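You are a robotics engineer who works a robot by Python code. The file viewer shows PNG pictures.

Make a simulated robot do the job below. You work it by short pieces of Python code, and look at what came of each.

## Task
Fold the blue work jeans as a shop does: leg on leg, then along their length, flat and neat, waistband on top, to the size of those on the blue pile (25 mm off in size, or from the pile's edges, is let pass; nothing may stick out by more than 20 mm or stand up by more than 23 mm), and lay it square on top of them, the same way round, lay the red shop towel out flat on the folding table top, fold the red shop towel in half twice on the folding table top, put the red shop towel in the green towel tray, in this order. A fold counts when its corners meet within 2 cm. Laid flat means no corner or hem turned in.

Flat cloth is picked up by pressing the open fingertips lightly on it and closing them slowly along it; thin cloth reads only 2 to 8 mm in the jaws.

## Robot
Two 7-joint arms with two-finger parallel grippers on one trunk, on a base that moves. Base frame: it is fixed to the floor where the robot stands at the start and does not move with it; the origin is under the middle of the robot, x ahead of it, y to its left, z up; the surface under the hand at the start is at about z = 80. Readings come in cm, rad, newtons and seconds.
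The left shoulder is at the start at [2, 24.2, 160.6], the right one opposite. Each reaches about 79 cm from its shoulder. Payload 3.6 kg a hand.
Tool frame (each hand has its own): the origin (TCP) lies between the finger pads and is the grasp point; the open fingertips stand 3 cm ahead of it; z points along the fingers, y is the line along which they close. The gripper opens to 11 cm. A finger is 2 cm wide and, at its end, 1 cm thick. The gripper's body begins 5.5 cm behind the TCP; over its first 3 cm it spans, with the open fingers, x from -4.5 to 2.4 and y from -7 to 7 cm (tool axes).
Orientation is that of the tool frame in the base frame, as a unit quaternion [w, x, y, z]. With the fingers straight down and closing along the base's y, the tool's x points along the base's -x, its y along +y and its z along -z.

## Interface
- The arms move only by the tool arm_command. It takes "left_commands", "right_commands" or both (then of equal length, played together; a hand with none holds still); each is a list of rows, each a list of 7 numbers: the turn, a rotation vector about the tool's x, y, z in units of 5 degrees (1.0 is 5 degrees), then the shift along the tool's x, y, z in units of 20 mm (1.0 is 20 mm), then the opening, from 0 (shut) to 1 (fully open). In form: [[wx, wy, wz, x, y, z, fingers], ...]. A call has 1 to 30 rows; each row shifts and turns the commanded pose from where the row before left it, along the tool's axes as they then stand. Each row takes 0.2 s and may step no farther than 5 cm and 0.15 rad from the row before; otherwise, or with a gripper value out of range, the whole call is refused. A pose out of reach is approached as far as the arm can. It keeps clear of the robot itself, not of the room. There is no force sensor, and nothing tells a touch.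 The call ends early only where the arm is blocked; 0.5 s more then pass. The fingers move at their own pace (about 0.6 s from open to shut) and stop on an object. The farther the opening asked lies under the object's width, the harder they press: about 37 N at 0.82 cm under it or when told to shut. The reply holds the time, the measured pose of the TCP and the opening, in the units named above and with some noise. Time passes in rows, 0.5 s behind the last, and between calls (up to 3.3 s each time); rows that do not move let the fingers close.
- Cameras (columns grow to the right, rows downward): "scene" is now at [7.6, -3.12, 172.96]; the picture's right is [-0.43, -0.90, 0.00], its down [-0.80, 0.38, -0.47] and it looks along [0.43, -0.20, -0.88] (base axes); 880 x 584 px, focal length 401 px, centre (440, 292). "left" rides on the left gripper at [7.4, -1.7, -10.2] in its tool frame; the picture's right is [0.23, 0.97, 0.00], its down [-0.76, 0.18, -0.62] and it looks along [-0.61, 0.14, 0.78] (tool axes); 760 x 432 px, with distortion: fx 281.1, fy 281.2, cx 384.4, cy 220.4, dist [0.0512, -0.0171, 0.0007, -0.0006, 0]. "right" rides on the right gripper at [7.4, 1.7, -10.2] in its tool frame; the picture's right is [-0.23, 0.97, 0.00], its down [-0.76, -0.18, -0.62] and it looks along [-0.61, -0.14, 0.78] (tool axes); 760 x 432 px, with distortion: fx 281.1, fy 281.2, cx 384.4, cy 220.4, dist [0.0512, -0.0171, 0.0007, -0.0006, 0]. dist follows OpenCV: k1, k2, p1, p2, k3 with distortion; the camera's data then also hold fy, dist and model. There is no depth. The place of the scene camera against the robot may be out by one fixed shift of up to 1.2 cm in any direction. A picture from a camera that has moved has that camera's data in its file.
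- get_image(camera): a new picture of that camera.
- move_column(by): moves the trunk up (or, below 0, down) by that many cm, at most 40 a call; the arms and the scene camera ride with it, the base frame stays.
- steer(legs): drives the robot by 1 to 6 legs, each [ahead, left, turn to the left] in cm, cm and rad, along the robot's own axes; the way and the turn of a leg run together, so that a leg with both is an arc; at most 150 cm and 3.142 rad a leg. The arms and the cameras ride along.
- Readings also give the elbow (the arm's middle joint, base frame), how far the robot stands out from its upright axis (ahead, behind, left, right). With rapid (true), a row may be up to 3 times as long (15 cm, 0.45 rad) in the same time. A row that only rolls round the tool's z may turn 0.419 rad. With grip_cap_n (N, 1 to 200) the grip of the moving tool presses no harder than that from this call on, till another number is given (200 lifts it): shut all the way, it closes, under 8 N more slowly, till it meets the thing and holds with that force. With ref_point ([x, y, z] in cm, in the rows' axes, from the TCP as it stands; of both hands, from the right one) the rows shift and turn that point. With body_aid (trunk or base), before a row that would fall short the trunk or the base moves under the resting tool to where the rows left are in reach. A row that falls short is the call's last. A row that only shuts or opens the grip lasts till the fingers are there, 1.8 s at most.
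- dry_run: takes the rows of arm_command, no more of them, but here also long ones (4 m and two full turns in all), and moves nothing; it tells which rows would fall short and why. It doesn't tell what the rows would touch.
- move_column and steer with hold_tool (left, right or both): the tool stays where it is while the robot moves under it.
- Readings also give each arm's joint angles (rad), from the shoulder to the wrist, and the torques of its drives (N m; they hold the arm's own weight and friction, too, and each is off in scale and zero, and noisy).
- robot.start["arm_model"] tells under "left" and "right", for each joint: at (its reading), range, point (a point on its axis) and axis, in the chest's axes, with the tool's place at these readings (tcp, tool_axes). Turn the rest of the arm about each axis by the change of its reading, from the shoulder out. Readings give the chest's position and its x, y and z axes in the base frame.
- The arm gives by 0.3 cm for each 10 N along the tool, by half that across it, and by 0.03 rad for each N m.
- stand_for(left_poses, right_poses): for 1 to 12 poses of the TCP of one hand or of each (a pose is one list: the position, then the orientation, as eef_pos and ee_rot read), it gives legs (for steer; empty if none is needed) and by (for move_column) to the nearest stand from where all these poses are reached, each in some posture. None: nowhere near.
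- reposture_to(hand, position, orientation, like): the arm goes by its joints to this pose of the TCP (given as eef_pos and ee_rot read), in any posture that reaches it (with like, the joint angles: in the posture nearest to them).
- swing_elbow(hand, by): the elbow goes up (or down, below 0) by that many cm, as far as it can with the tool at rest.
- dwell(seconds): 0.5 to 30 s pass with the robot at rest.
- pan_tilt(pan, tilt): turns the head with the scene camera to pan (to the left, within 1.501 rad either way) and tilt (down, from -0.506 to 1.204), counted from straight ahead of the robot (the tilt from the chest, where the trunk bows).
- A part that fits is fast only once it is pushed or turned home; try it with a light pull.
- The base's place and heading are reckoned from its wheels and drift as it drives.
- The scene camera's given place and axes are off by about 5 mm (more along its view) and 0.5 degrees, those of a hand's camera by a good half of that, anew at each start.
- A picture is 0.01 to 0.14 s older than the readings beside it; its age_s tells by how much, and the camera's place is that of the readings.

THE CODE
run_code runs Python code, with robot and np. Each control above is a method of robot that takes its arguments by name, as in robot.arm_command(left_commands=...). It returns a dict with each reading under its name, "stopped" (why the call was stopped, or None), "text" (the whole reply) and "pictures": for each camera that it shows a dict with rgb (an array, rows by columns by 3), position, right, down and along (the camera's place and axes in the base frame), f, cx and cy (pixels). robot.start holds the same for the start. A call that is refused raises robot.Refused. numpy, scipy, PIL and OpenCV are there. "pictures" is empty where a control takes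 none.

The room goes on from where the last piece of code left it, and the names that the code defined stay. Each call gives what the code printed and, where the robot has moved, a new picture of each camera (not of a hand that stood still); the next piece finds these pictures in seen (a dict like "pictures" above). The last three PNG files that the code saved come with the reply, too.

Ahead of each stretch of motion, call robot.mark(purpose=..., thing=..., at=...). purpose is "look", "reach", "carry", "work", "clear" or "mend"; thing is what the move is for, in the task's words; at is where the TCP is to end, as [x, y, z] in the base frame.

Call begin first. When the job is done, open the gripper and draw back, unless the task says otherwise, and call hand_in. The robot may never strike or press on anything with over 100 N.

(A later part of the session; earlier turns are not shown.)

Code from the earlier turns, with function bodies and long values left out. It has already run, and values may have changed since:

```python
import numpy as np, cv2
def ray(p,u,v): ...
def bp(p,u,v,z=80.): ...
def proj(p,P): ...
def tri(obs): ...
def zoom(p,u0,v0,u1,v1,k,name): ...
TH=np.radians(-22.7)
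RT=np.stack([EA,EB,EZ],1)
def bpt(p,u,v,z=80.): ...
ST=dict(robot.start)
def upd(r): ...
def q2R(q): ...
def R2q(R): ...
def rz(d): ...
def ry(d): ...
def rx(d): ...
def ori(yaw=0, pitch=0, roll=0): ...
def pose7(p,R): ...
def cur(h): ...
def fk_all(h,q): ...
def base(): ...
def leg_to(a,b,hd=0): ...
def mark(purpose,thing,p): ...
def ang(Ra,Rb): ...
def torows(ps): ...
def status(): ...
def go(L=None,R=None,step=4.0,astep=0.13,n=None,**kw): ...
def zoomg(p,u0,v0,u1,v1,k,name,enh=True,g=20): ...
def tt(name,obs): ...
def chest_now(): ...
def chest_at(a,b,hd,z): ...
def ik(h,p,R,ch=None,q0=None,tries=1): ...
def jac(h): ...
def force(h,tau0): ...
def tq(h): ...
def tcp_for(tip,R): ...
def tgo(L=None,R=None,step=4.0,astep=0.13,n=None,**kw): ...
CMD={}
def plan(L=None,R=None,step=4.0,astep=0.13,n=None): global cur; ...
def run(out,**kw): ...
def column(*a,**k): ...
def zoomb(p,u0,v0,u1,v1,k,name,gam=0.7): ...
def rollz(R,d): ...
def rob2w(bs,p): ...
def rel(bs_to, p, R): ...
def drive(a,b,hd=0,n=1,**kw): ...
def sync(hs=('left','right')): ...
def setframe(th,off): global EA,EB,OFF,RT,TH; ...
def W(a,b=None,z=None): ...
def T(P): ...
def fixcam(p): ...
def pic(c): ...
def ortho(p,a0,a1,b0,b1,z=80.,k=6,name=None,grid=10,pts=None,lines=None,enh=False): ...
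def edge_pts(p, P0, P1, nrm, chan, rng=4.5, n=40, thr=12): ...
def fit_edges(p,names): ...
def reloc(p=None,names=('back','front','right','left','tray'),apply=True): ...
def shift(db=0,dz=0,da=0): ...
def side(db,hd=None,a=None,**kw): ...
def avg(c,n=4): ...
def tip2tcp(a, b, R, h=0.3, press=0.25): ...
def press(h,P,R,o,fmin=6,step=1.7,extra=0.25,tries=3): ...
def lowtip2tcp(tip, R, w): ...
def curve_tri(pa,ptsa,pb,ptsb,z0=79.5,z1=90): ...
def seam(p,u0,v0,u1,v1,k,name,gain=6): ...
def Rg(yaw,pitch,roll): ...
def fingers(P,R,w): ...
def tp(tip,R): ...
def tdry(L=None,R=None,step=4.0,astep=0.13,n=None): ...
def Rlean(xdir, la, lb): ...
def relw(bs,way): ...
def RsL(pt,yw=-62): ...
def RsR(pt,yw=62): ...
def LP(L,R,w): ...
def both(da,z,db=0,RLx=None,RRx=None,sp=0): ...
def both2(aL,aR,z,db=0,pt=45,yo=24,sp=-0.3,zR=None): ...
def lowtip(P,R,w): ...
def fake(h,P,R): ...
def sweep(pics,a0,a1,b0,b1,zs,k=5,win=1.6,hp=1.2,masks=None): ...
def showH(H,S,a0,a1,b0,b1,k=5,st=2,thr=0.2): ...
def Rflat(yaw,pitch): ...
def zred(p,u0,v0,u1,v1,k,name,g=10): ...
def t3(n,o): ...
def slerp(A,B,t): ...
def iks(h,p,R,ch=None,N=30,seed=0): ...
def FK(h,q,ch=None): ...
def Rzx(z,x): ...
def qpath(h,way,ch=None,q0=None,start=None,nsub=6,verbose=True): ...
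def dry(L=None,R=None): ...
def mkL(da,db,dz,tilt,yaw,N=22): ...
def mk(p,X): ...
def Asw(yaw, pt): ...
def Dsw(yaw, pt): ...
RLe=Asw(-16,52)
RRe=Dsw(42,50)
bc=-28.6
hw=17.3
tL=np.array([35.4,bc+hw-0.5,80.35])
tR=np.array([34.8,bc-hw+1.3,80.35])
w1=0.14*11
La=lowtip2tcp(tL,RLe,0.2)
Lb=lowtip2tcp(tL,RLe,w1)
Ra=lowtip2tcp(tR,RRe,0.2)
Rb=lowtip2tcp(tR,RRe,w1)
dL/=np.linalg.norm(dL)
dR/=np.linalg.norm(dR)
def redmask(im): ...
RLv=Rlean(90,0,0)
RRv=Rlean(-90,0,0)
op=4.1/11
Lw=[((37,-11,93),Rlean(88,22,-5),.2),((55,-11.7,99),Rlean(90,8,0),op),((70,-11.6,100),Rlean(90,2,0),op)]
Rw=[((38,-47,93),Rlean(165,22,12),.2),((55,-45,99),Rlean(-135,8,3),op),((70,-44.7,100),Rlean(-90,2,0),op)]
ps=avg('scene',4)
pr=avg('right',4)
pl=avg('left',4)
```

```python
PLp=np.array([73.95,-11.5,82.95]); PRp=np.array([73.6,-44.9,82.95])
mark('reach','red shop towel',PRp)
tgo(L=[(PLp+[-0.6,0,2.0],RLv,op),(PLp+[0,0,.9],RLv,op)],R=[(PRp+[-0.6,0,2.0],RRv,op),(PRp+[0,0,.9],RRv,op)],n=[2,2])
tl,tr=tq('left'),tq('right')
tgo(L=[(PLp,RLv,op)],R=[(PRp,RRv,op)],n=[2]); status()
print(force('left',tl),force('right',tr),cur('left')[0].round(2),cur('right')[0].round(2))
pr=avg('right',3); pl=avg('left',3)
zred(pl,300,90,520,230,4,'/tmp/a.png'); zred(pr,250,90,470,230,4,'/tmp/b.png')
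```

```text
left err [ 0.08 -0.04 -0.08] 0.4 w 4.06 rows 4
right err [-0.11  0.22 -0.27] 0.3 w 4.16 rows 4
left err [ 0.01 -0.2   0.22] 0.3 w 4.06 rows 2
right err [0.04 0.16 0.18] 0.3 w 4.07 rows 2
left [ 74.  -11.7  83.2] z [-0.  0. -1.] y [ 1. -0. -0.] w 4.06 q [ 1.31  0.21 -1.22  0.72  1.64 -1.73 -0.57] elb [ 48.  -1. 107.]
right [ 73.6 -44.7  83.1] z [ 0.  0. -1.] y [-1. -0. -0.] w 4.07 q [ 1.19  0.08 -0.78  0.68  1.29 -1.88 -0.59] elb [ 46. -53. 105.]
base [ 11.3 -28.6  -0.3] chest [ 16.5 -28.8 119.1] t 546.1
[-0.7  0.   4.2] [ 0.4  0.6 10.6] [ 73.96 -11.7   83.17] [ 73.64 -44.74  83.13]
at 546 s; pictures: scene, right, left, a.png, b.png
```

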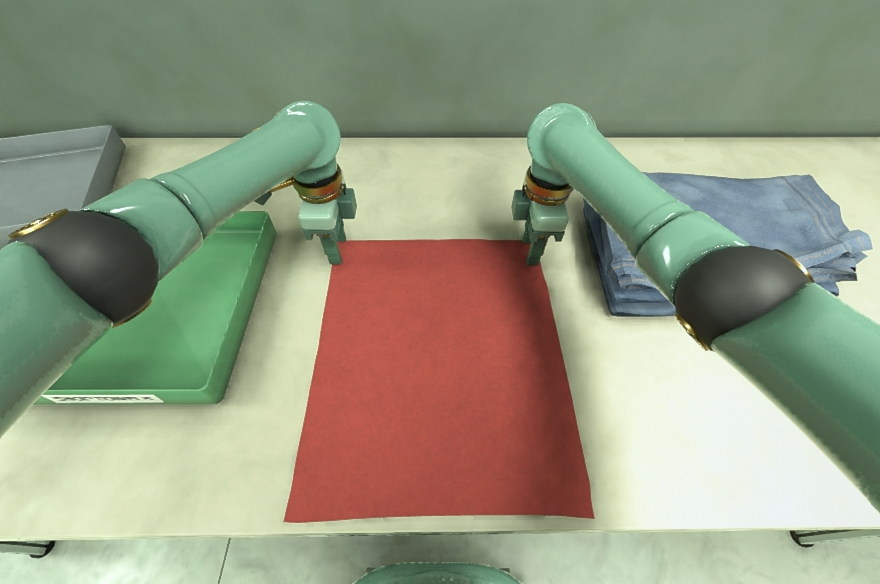

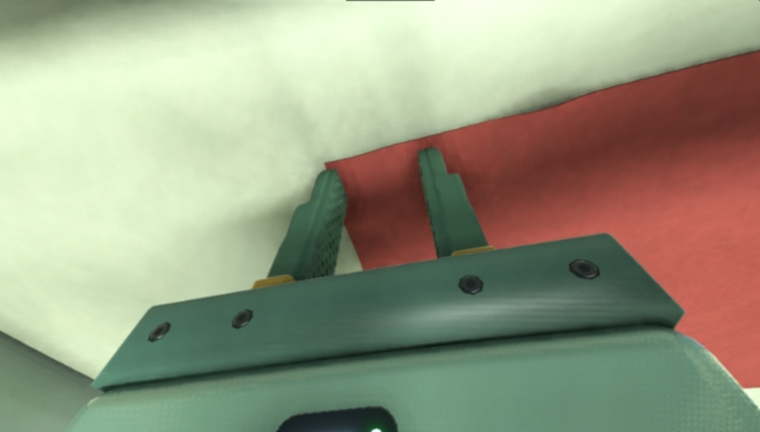

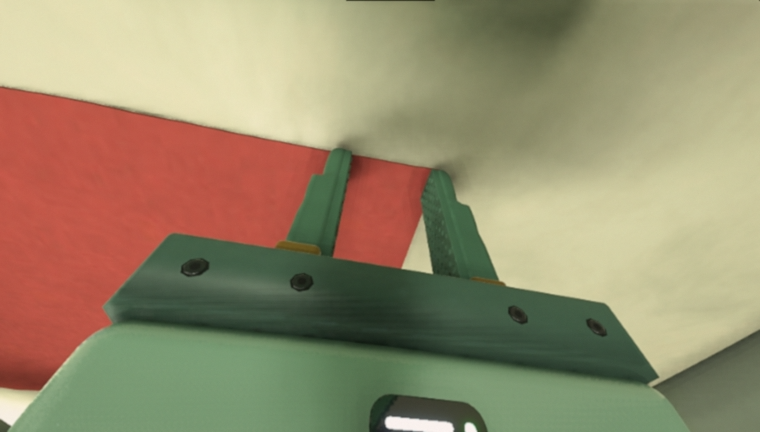

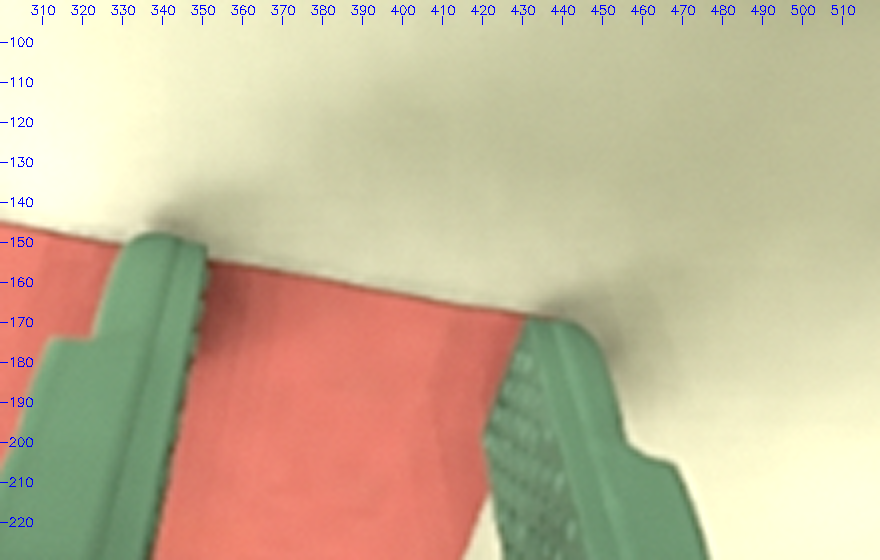

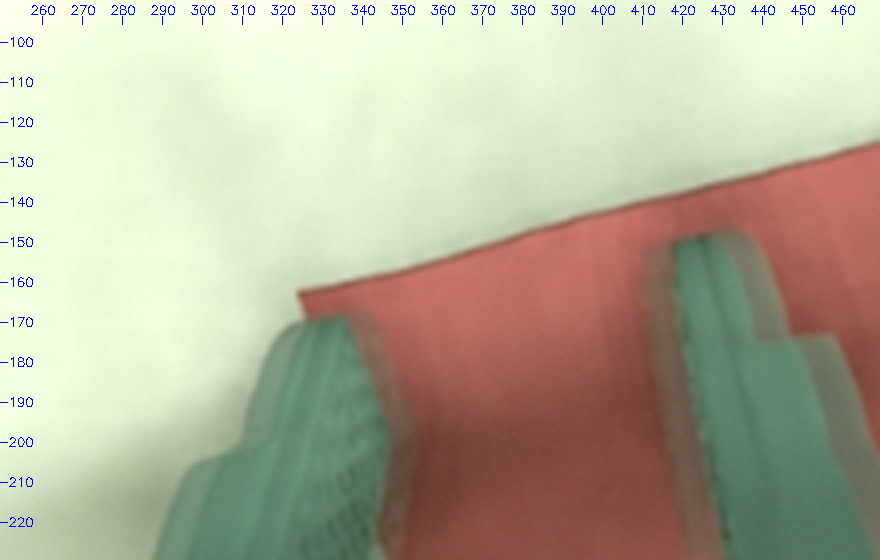

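```python
mark('work','red shop towel',(71,-44.9,86))
PLp2=PLp+[0,0,-.1]
tgo(L=[(PLp2,RLv,0),(PLp2,RLv,0)],R=[(PRp,RRv,0),(PRp,RRv,0)],n=[8,2]); status()
pr=avg('right',3); pl=avg('left',3)
zred(pl,280,70,520,240,4,'/tmp/a.png'); zred(pr,250,70,490,240,4,'/tmp/b.png')
```

```text
left err [-0.   -0.16  0.32] 0.3 w 0.01 rows 10
right err [-0.    0.19  0.18] 0.4 w 0.23 rows 10
left [ 73.9 -11.7  83.2] z [-0.  0. -1.] y [ 1.    0.01 -0.  ] w 0.01 q [ 1.31  0.21 -1.22  0.71  1.64 -1.72 -0.57] elb [ 48.  -1. 108.]
right [ 73.6 -44.7  83.1] z [ 0.    0.01 -1.  ] y [-1. -0. -0.] w 0.23 q [ 1.19  0.08 -0.77  0.69  1.3  -1.88 -0.59] elb [ 46. -54. 105.]
base [ 11.3 -28.6  -0.3] chest [ 16.4 -28.8 119.1] t 549.5
at 550 s; pictures: scene, right, left, a.png, b.png
```

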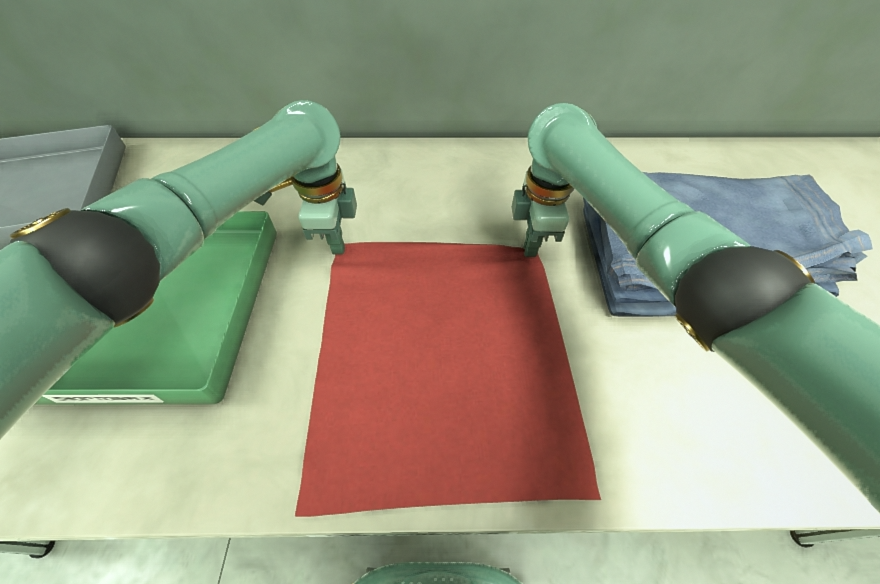

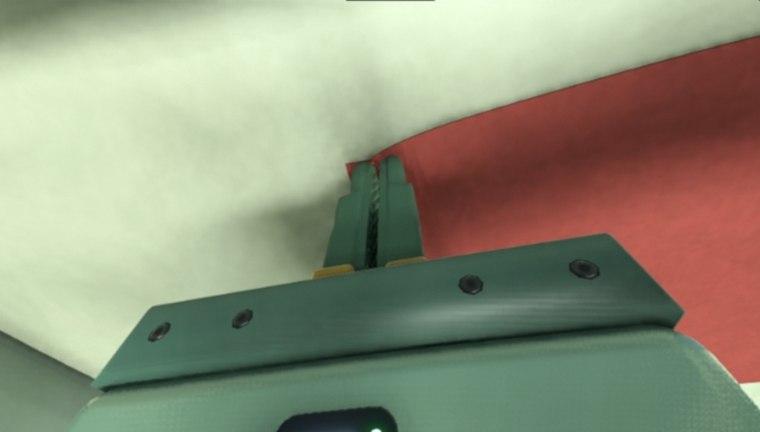

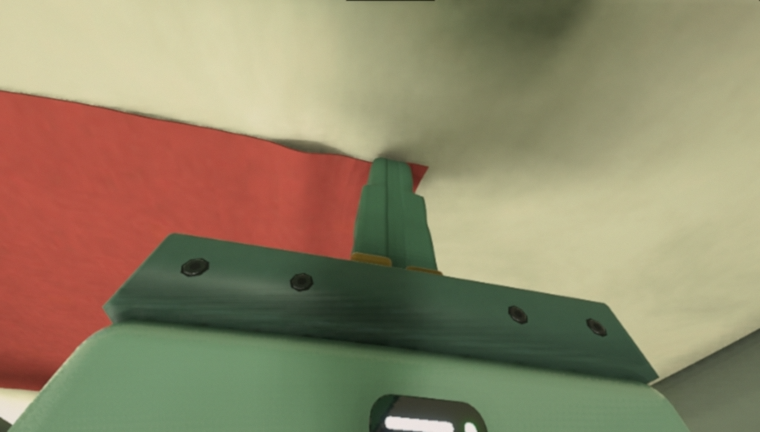

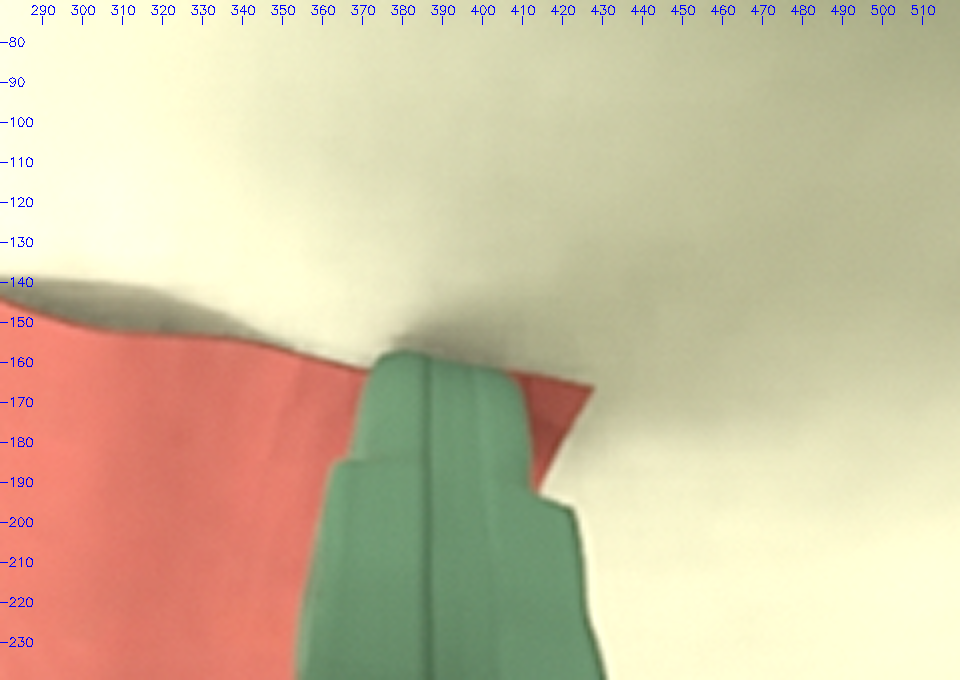

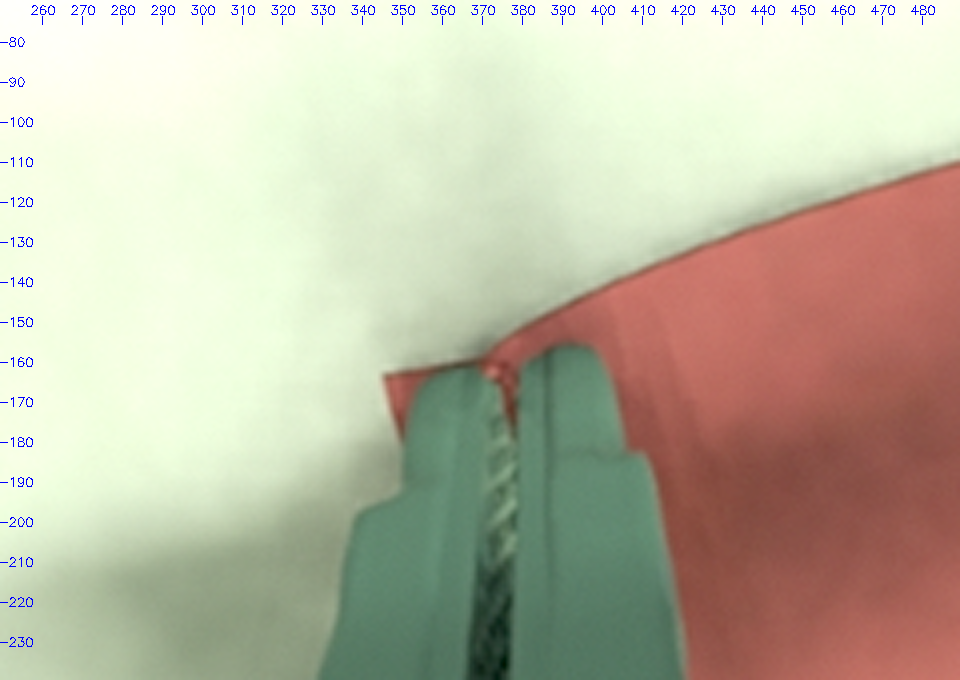

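```python
ps=avg('scene',4)
ortho(pl,62,80,-20,-4,z=80.2,k=44,name='/tmp/a.png',grid=2); ortho(pr,62,80,-52,-36,z=80.2,k=44,name='/tmp/b.png',grid=2); ortho(ps,28,84,-56,-2,z=80.2,k=14,name='/tmp/c.png',grid=5)
print(force('left',tl),force('right',tr))
```

```text
[ 0.6 -0.5  5.7] [-0.4  0.7 10.6]
at 550 s; pictures: a.png, b.png, c.png
```

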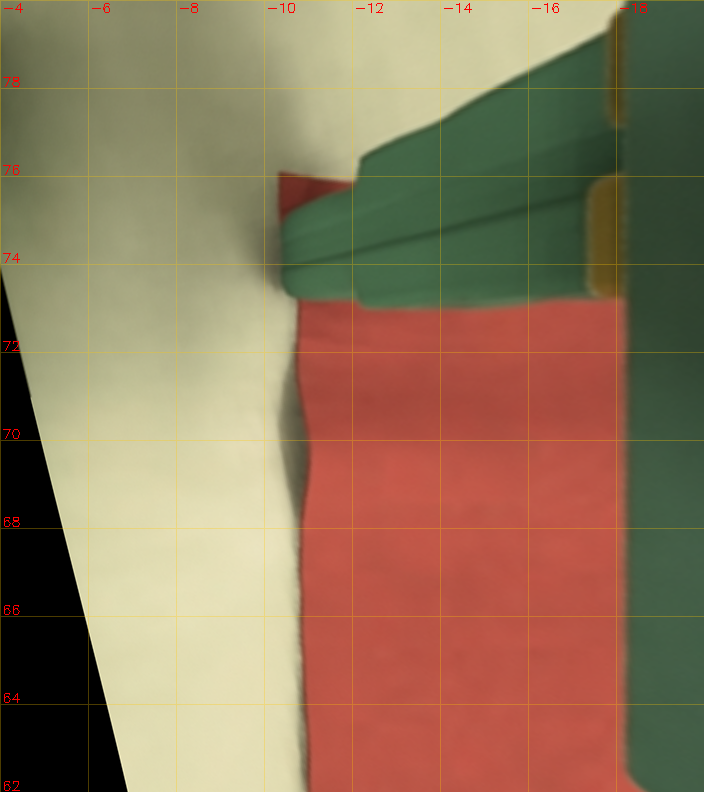

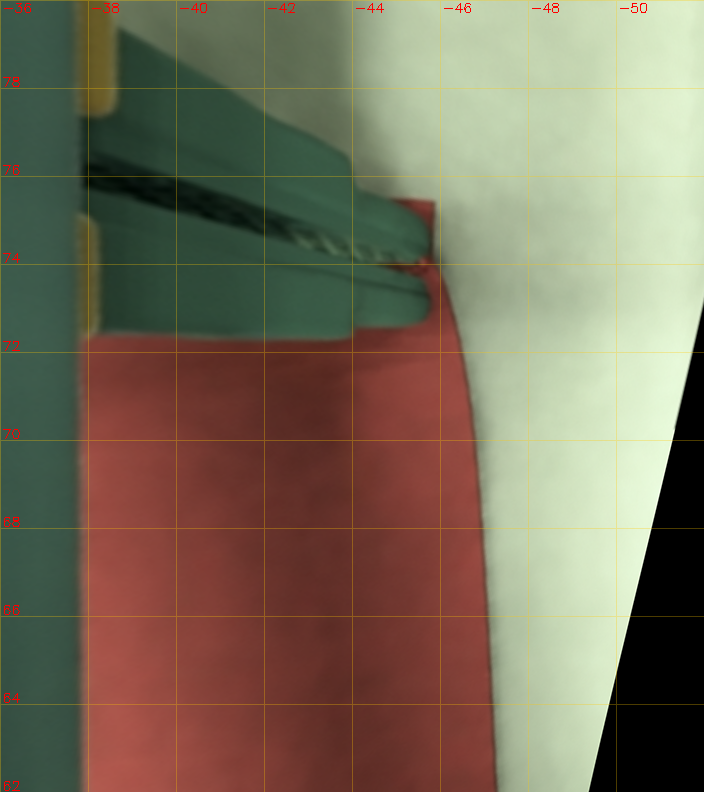

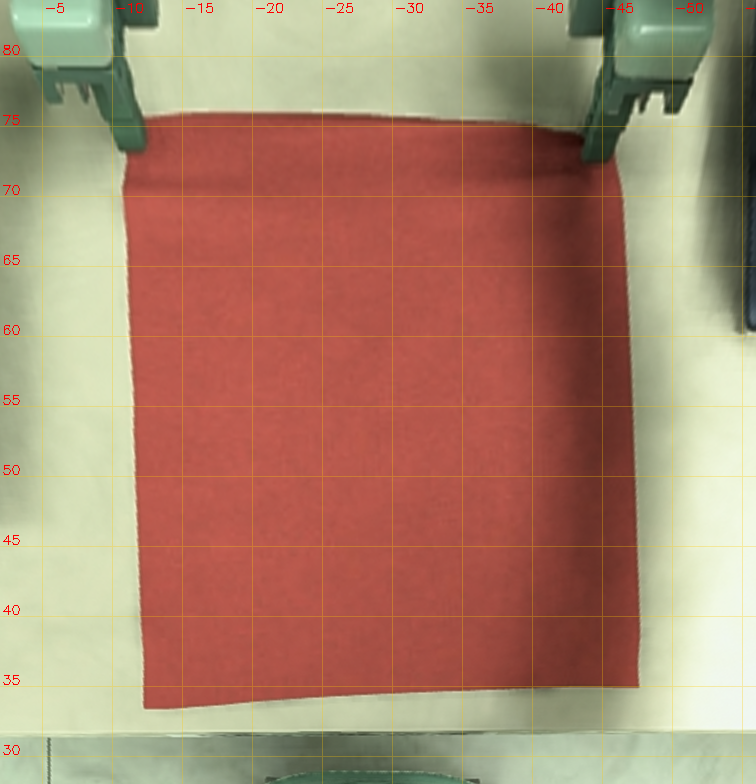

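```python
mark('mend','red shop towel',(73.0,-11.9,85.0))
op2=5.0/11
tgo(L=[(PLp+[0,0,1.3],RLv,0),((73.1,-11.9,85.0),RLv,op2)],n=[2,3]); status()
pl=avg('left',4); ps=avg('scene',4)
ortho(pl,62,80,-20,-4,z=80.2,k=44,name='/tmp/a.png',grid=2); zred(pl,260,70,520,240,4,'/tmp/b.png'); zred(ps,310,215,560,290,4,'/tmp/c.png')
```

```text
left err [ 0.27 -0.14  0.  ] 0.3 w 5.07 rows 5
left [ 73.4 -12.   85. ] z [ 0.  0. -1.] y [1.   0.01 0.  ] w 5.07 q [ 1.31  0.26 -1.21  0.84  1.68 -1.8  -0.47] elb [ 48.   0. 108.]
right [ 73.6 -44.7  83.1] z [ 0.    0.01 -1.  ] y [-1. -0. -0.] w 0.23 q [ 1.19  0.08 -0.77  0.69  1.3  -1.89 -0.59] elb [ 46. -54. 105.]
base [ 11.3 -28.6  -0.3] chest [ 16.5 -28.7 119.1] t 551.4
at 551 s; pictures: scene, left, a.png, b.png, c.png
```

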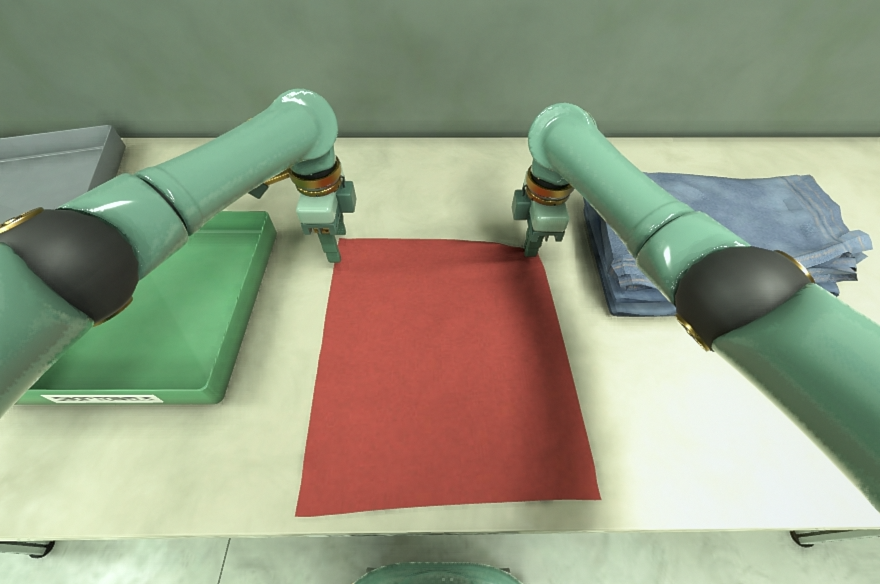

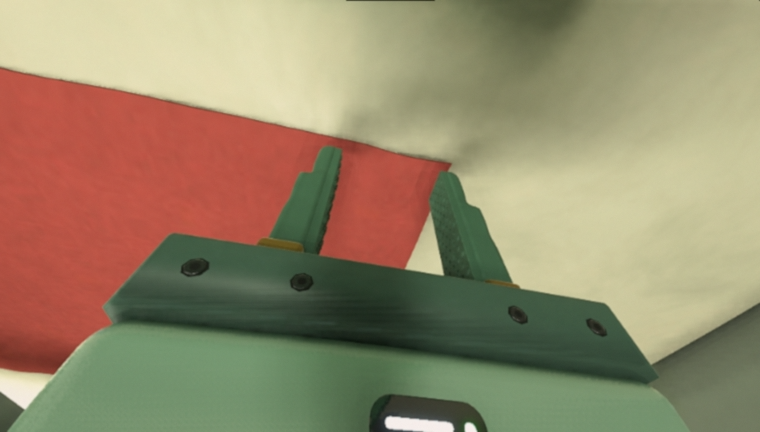

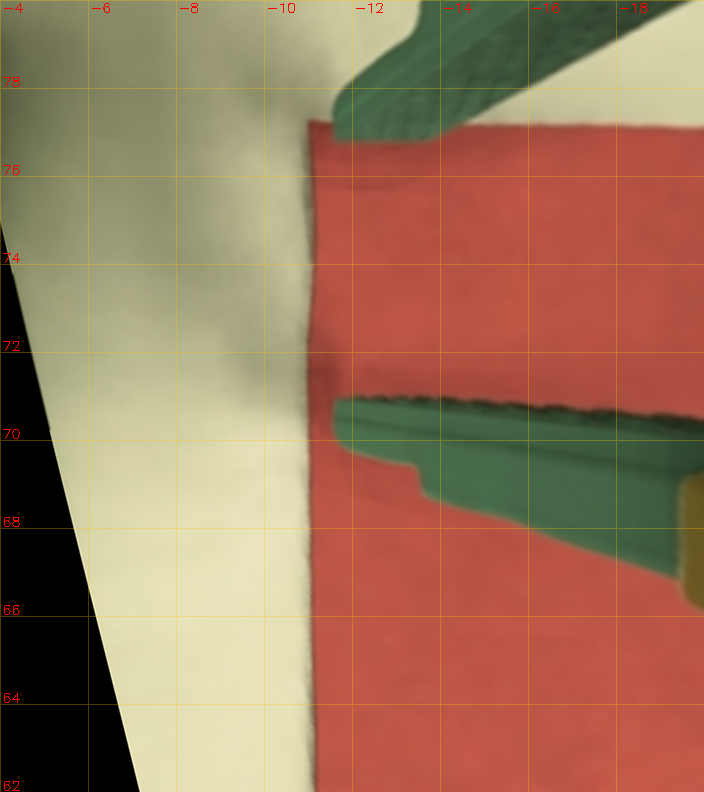

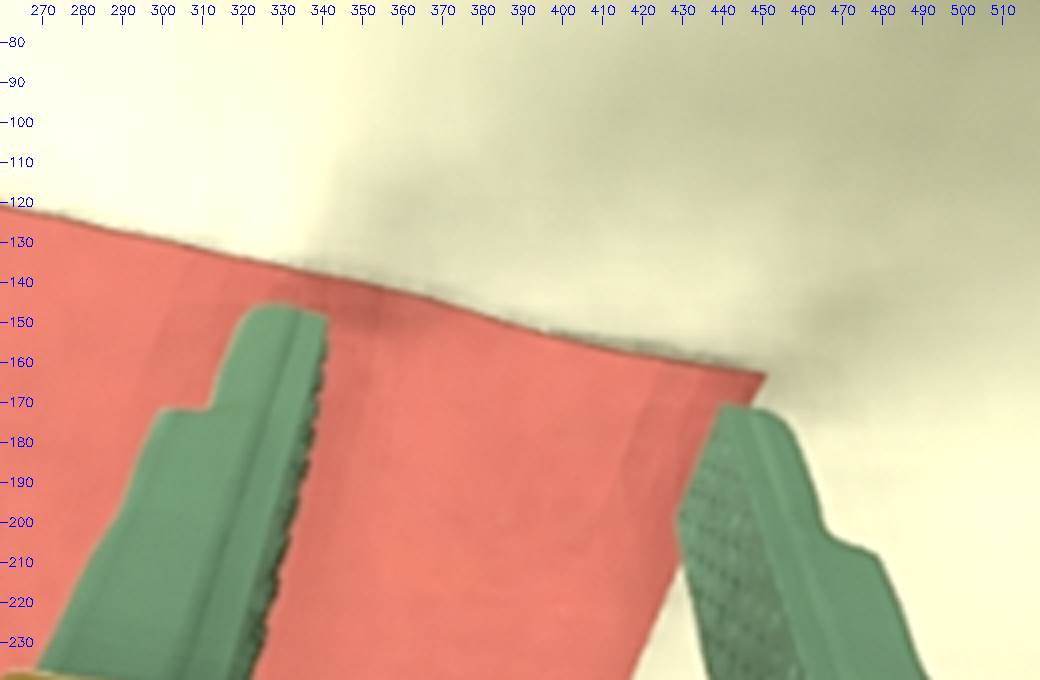

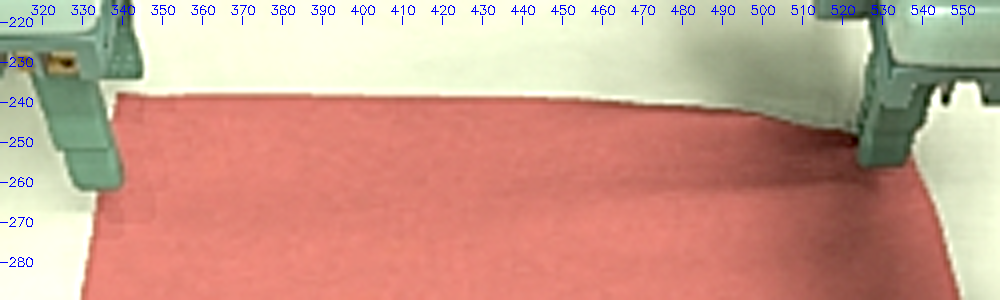

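```python
op2=4.6/11
PLp=np.array([73.95,-12.45,82.68])
mark('mend','red shop towel',PLp)
tl=tq('left')
tgo(L=[(PLp+[0,0,1.0],RLv,op2),(PLp,RLv,op2),(PLp,RLv,op2*0.45)],n=[2,2,7]); status(); print(force('left',tl))
pl=avg('left',3); zred(pl,260,70,520,240,4,'/tmp/b.png')
```

```text
left err [ 0.04 -0.19  0.46] 0.3 w 2.03 rows 11
left [ 74.  -12.6  83.1] z [-0. -0. -1.] y [ 1. -0. -0.] w 2.03 q [ 1.31  0.17 -1.2   0.67  1.63 -1.72 -0.58] elb [ 48.  -2. 107.]
right [ 73.6 -44.7  83.1] z [ 0.    0.01 -1.  ] y [-1. -0. -0.] w 0.23 q [ 1.19  0.08 -0.78  0.69  1.29 -1.88 -0.59] elb [ 46. -54. 105.]
base [ 11.3 -28.5  -0.3] chest [ 16.4 -28.8 119.1] t 555.3
[ 1.   0.9 11.9]
at 555 s; pictures: scene, left, b.png
```

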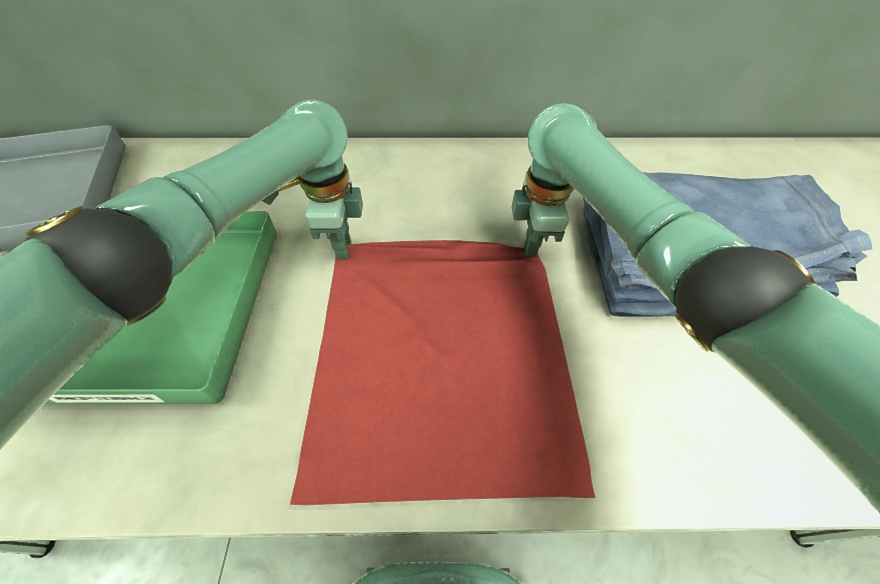

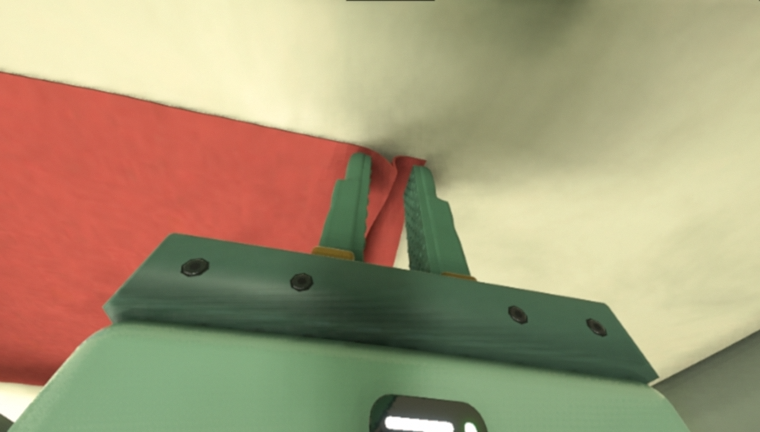

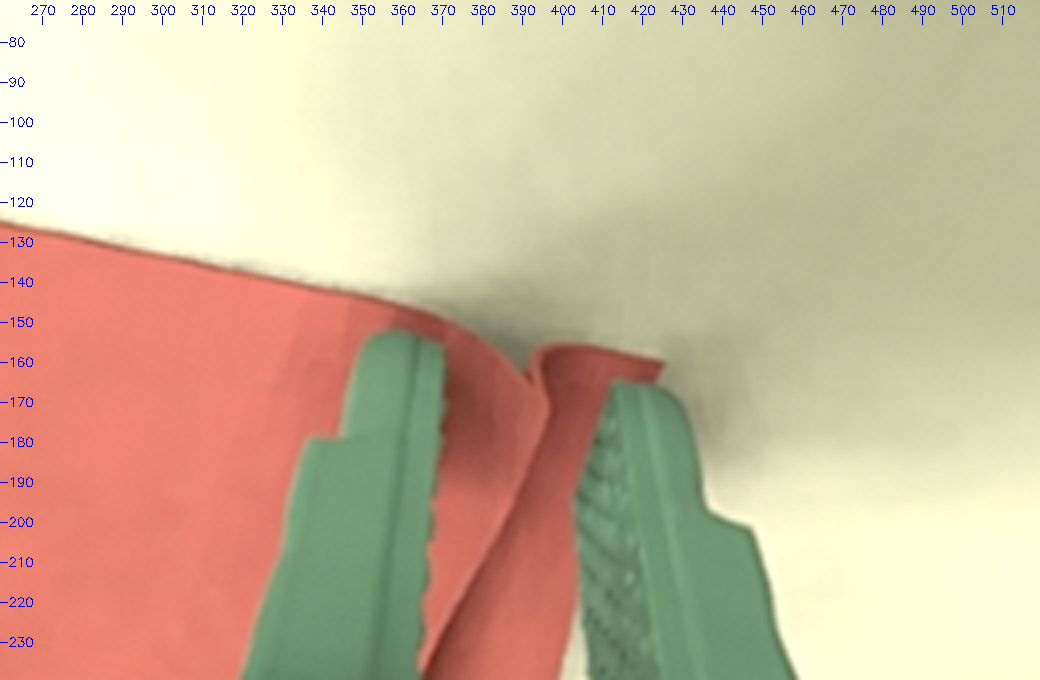

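```python
tgo(L=[(PLp,RLv,0),(PLp,RLv,0)],n=[5,1]); print(ST['left_gripper_width'],ST['right_gripper_width'])
assert ST['left_gripper_width']>0.1
mark('work','red shop towel',(64,-44.9,93.5))
Lw=[((73.3,-12.4,85),RLv,0),((70,-12.3,89),Rlean(90,2,0),0),((64,-12.2,93.5),Rlean(90,8,0),0)]
Rw=[((73.0,-44.9,85),RRv,0),((69.7,-44.9,89),Rlean(-90,2,0),0),((63.7,-44.9,93.5),Rlean(-90,8,0),0)]
tgo(L=Lw,R=Rw,n=[2,3,4]); status()
pr=avg('right',3); pl=avg('left',3); ps=avg('scene',3)
zred(pl,280,70,520,240,4,'/tmp/a.png'); zred(pr,250,70,490,240,4,'/tmp/b.png')
```

```text
left err [ 0.04 -0.19  0.46] 0.2 w 0.24 rows 6
0.24 0.23
left err [ 0.04 -0.08 -0.24] 0.6 w 0.24 rows 9
right err [ 0.04  0.01 -0.25] 0.9 w 0.23 rows 9
left [ 64.  -12.3  93.3] z [ 0.13 -0.01 -0.99] y [0.99 0.   0.13] w 0.24 q [ 1.33  0.62 -1.25  1.7   1.82 -1.99  0.1 ] elb [ 44.  11. 110.]
right [ 63.7 -44.9  93.2] z [ 0.13  0.01 -0.99] y [-0.99 -0.   -0.13] w 0.23 q [ 1.05  0.44 -0.84  1.7   1.81 -2.43  0.22] elb [ 42. -65. 102.]
base [ 11.3 -28.6  -0.3] chest [ 16.6 -28.8 118.9] t 560.0
at 560 s; pictures: scene, right, left, a.png, b.png
```

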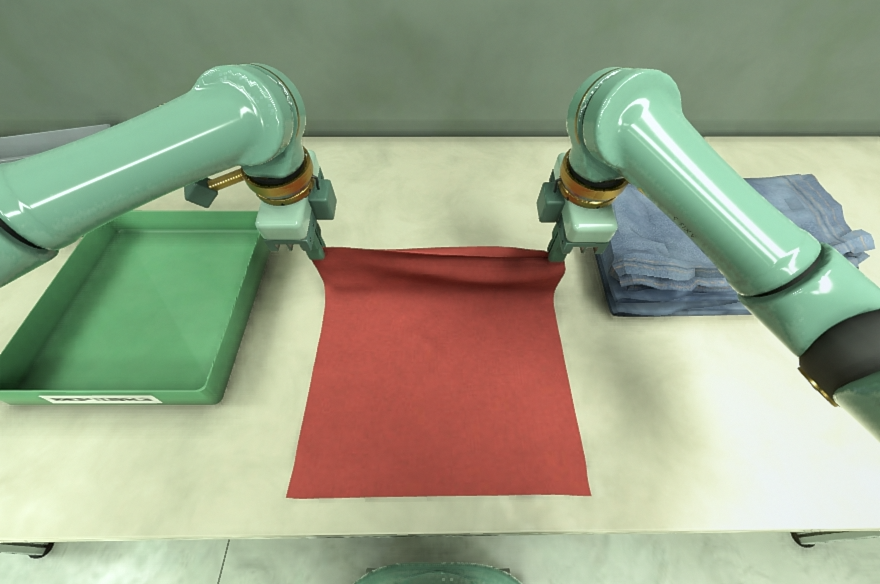

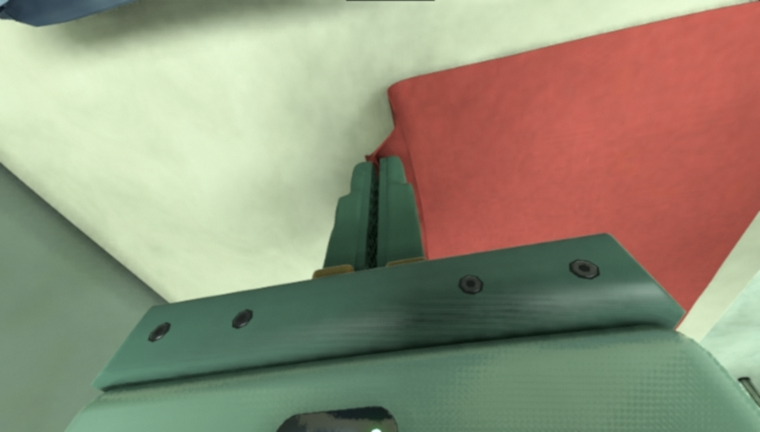

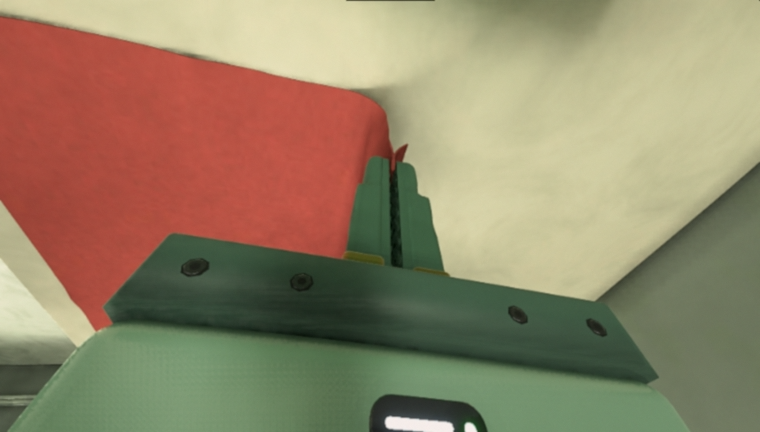

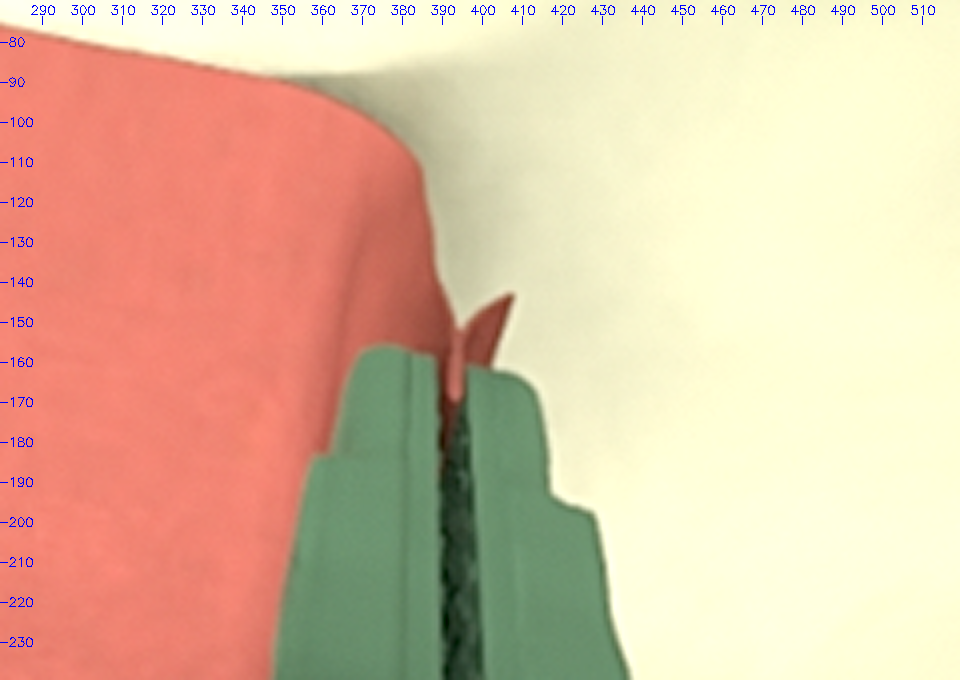

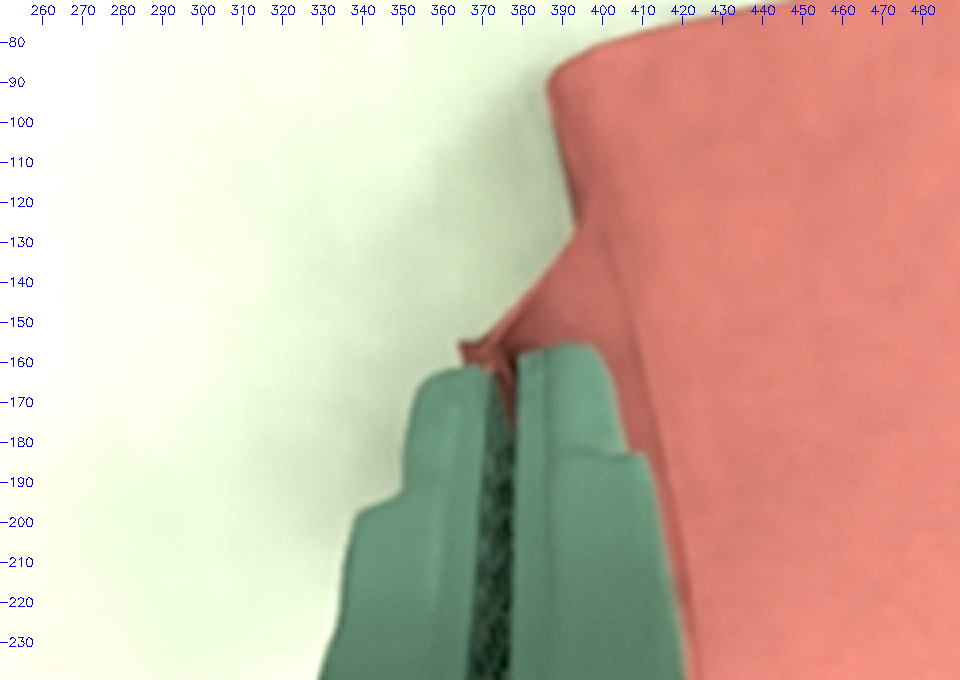

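```python
mark('work','red shop towel',(54,-44.9,93.5))
drive(1.5,-28.6,-0.3); reloc(); status()
ps=avg('scene',4); ortho(ps,28,70,-56,-2,z=80.2,k=16,name='/tmp/c.png',grid=5);
```

```text
base [  1.8 -28.8  -0.5] None
fit [ 0.3  -0.17 -4.46]  back:23/27 med -0.01 front:16/18 med -0.01 tray:1/1 med 0.00
base now [  1.7 -33.2  -0.2]
left [ 54.7 -16.4  93. ] z [ 0.13  0.   -0.99] y [0.99 0.01 0.13] w 0.24 q [ 1.34  0.61 -1.25  1.7   1.82 -2.    0.11] elb [ 34.   6. 109.]
right [ 54.4 -49.1  93.2] z [ 0.13  0.   -0.99] y [-0.99 -0.01 -0.13] w 0.23 q [ 1.05  0.44 -0.84  1.7   1.8  -2.43  0.22] elb [ 33. -69. 102.]
base [  1.7 -33.2  -0.2] chest [  7.3 -33.2 118.8] t 561.4
at 562 s; pictures: scene, right, left, c.png
```

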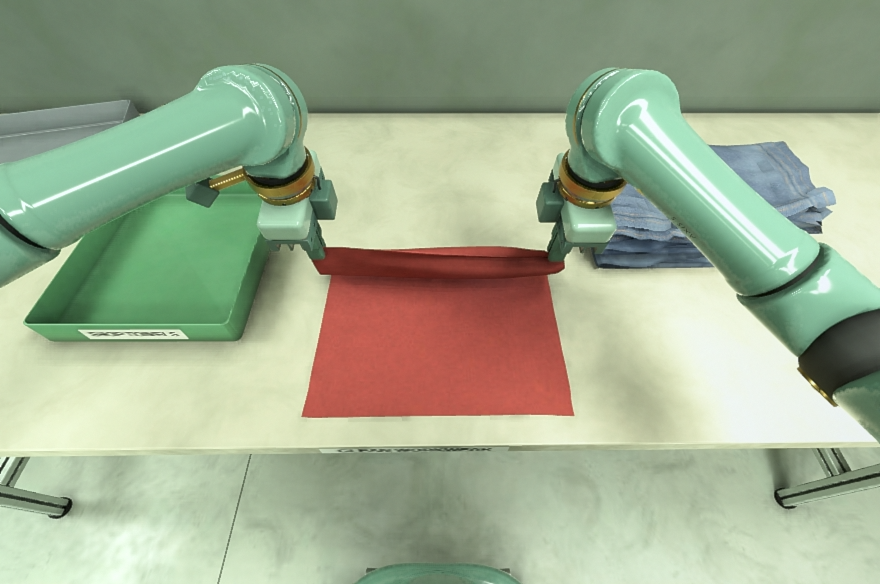

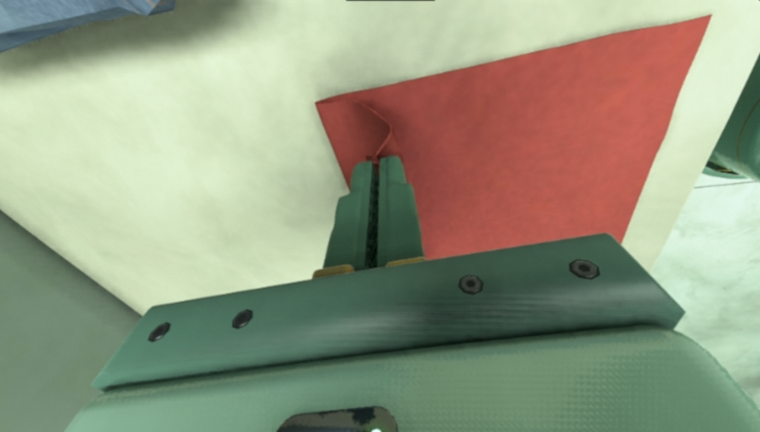

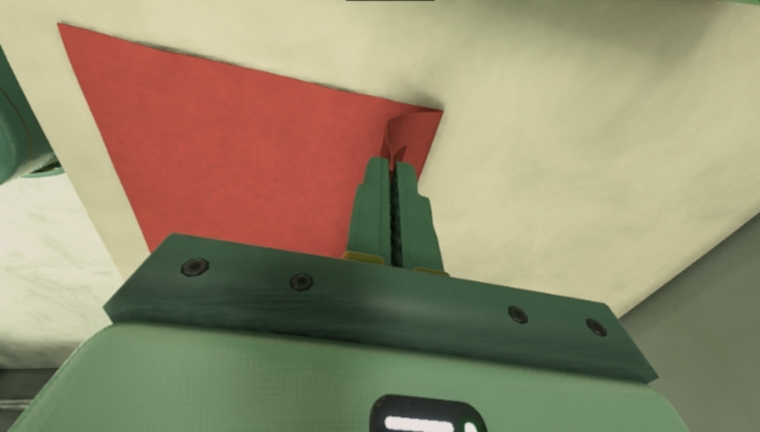

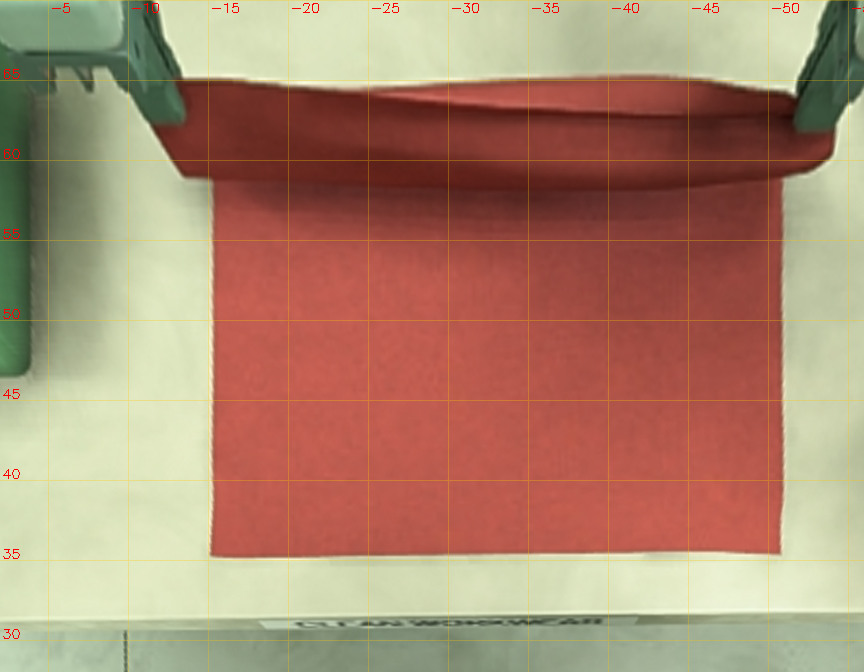

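```python
def shiftframe(da,db):
    Wc={h:(W(CMD[h][0]),RT@CMD[h][1]) for h in CMD}
    o=W(np.array([-da,-db,0.])); setframe(TH,o)
    for h in CMD: CMD[h]=(T(Wc[h][0]),RT.T@Wc[h][1])
shiftframe(0,4.46); status()
ps=avg('scene',4); pr=avg('right',4); pl=avg('left',4)
zred(pl,350,80,470,180,8,'/tmp/a.png'); zred(pr,300,75,420,175,8,'/tmp/b.png'); ortho(ps,28,70,-56,4,z=80.2,k=16,name='/tmp/c.png',grid=5);
print(bpt(pl,58.5,23,80.2),bpt(pr,711,15,80.2),bpt(ps,302.5,416.5,80.2),bpt(ps,574,415.5,80.2),bpt(pl,443,111,80.6),bpt(pr,316,103,80.6))
```

```text
left [ 54.7 -12.   93. ] z [ 0.13  0.   -0.99] y [0.99 0.01 0.13] w 0.24 q [ 1.34  0.61 -1.25  1.7   1.82 -2.    0.11] elb [ 34.  11. 109.]
right [ 54.4 -44.7  93.2] z [ 0.13  0.   -0.99] y [-0.99 -0.01 -0.13] w 0.23 q [ 1.05  0.44 -0.84  1.7   1.8  -2.43  0.22] elb [ 33. -64. 102.]
base [  1.7 -28.8  -0.2] chest [  7.3 -28.8 118.8] t 561.4
[ 36.1 -10.7  80.2] [ 36.1 -46.7  80.2] [ 35.3 -10.9  80.2] [ 35.5 -46.4  80.2] [ 60.9 -10.8  80.6] [ 61.4 -46.5  80.6]
at 562 s; pictures: a.png, b.png, c.png
```

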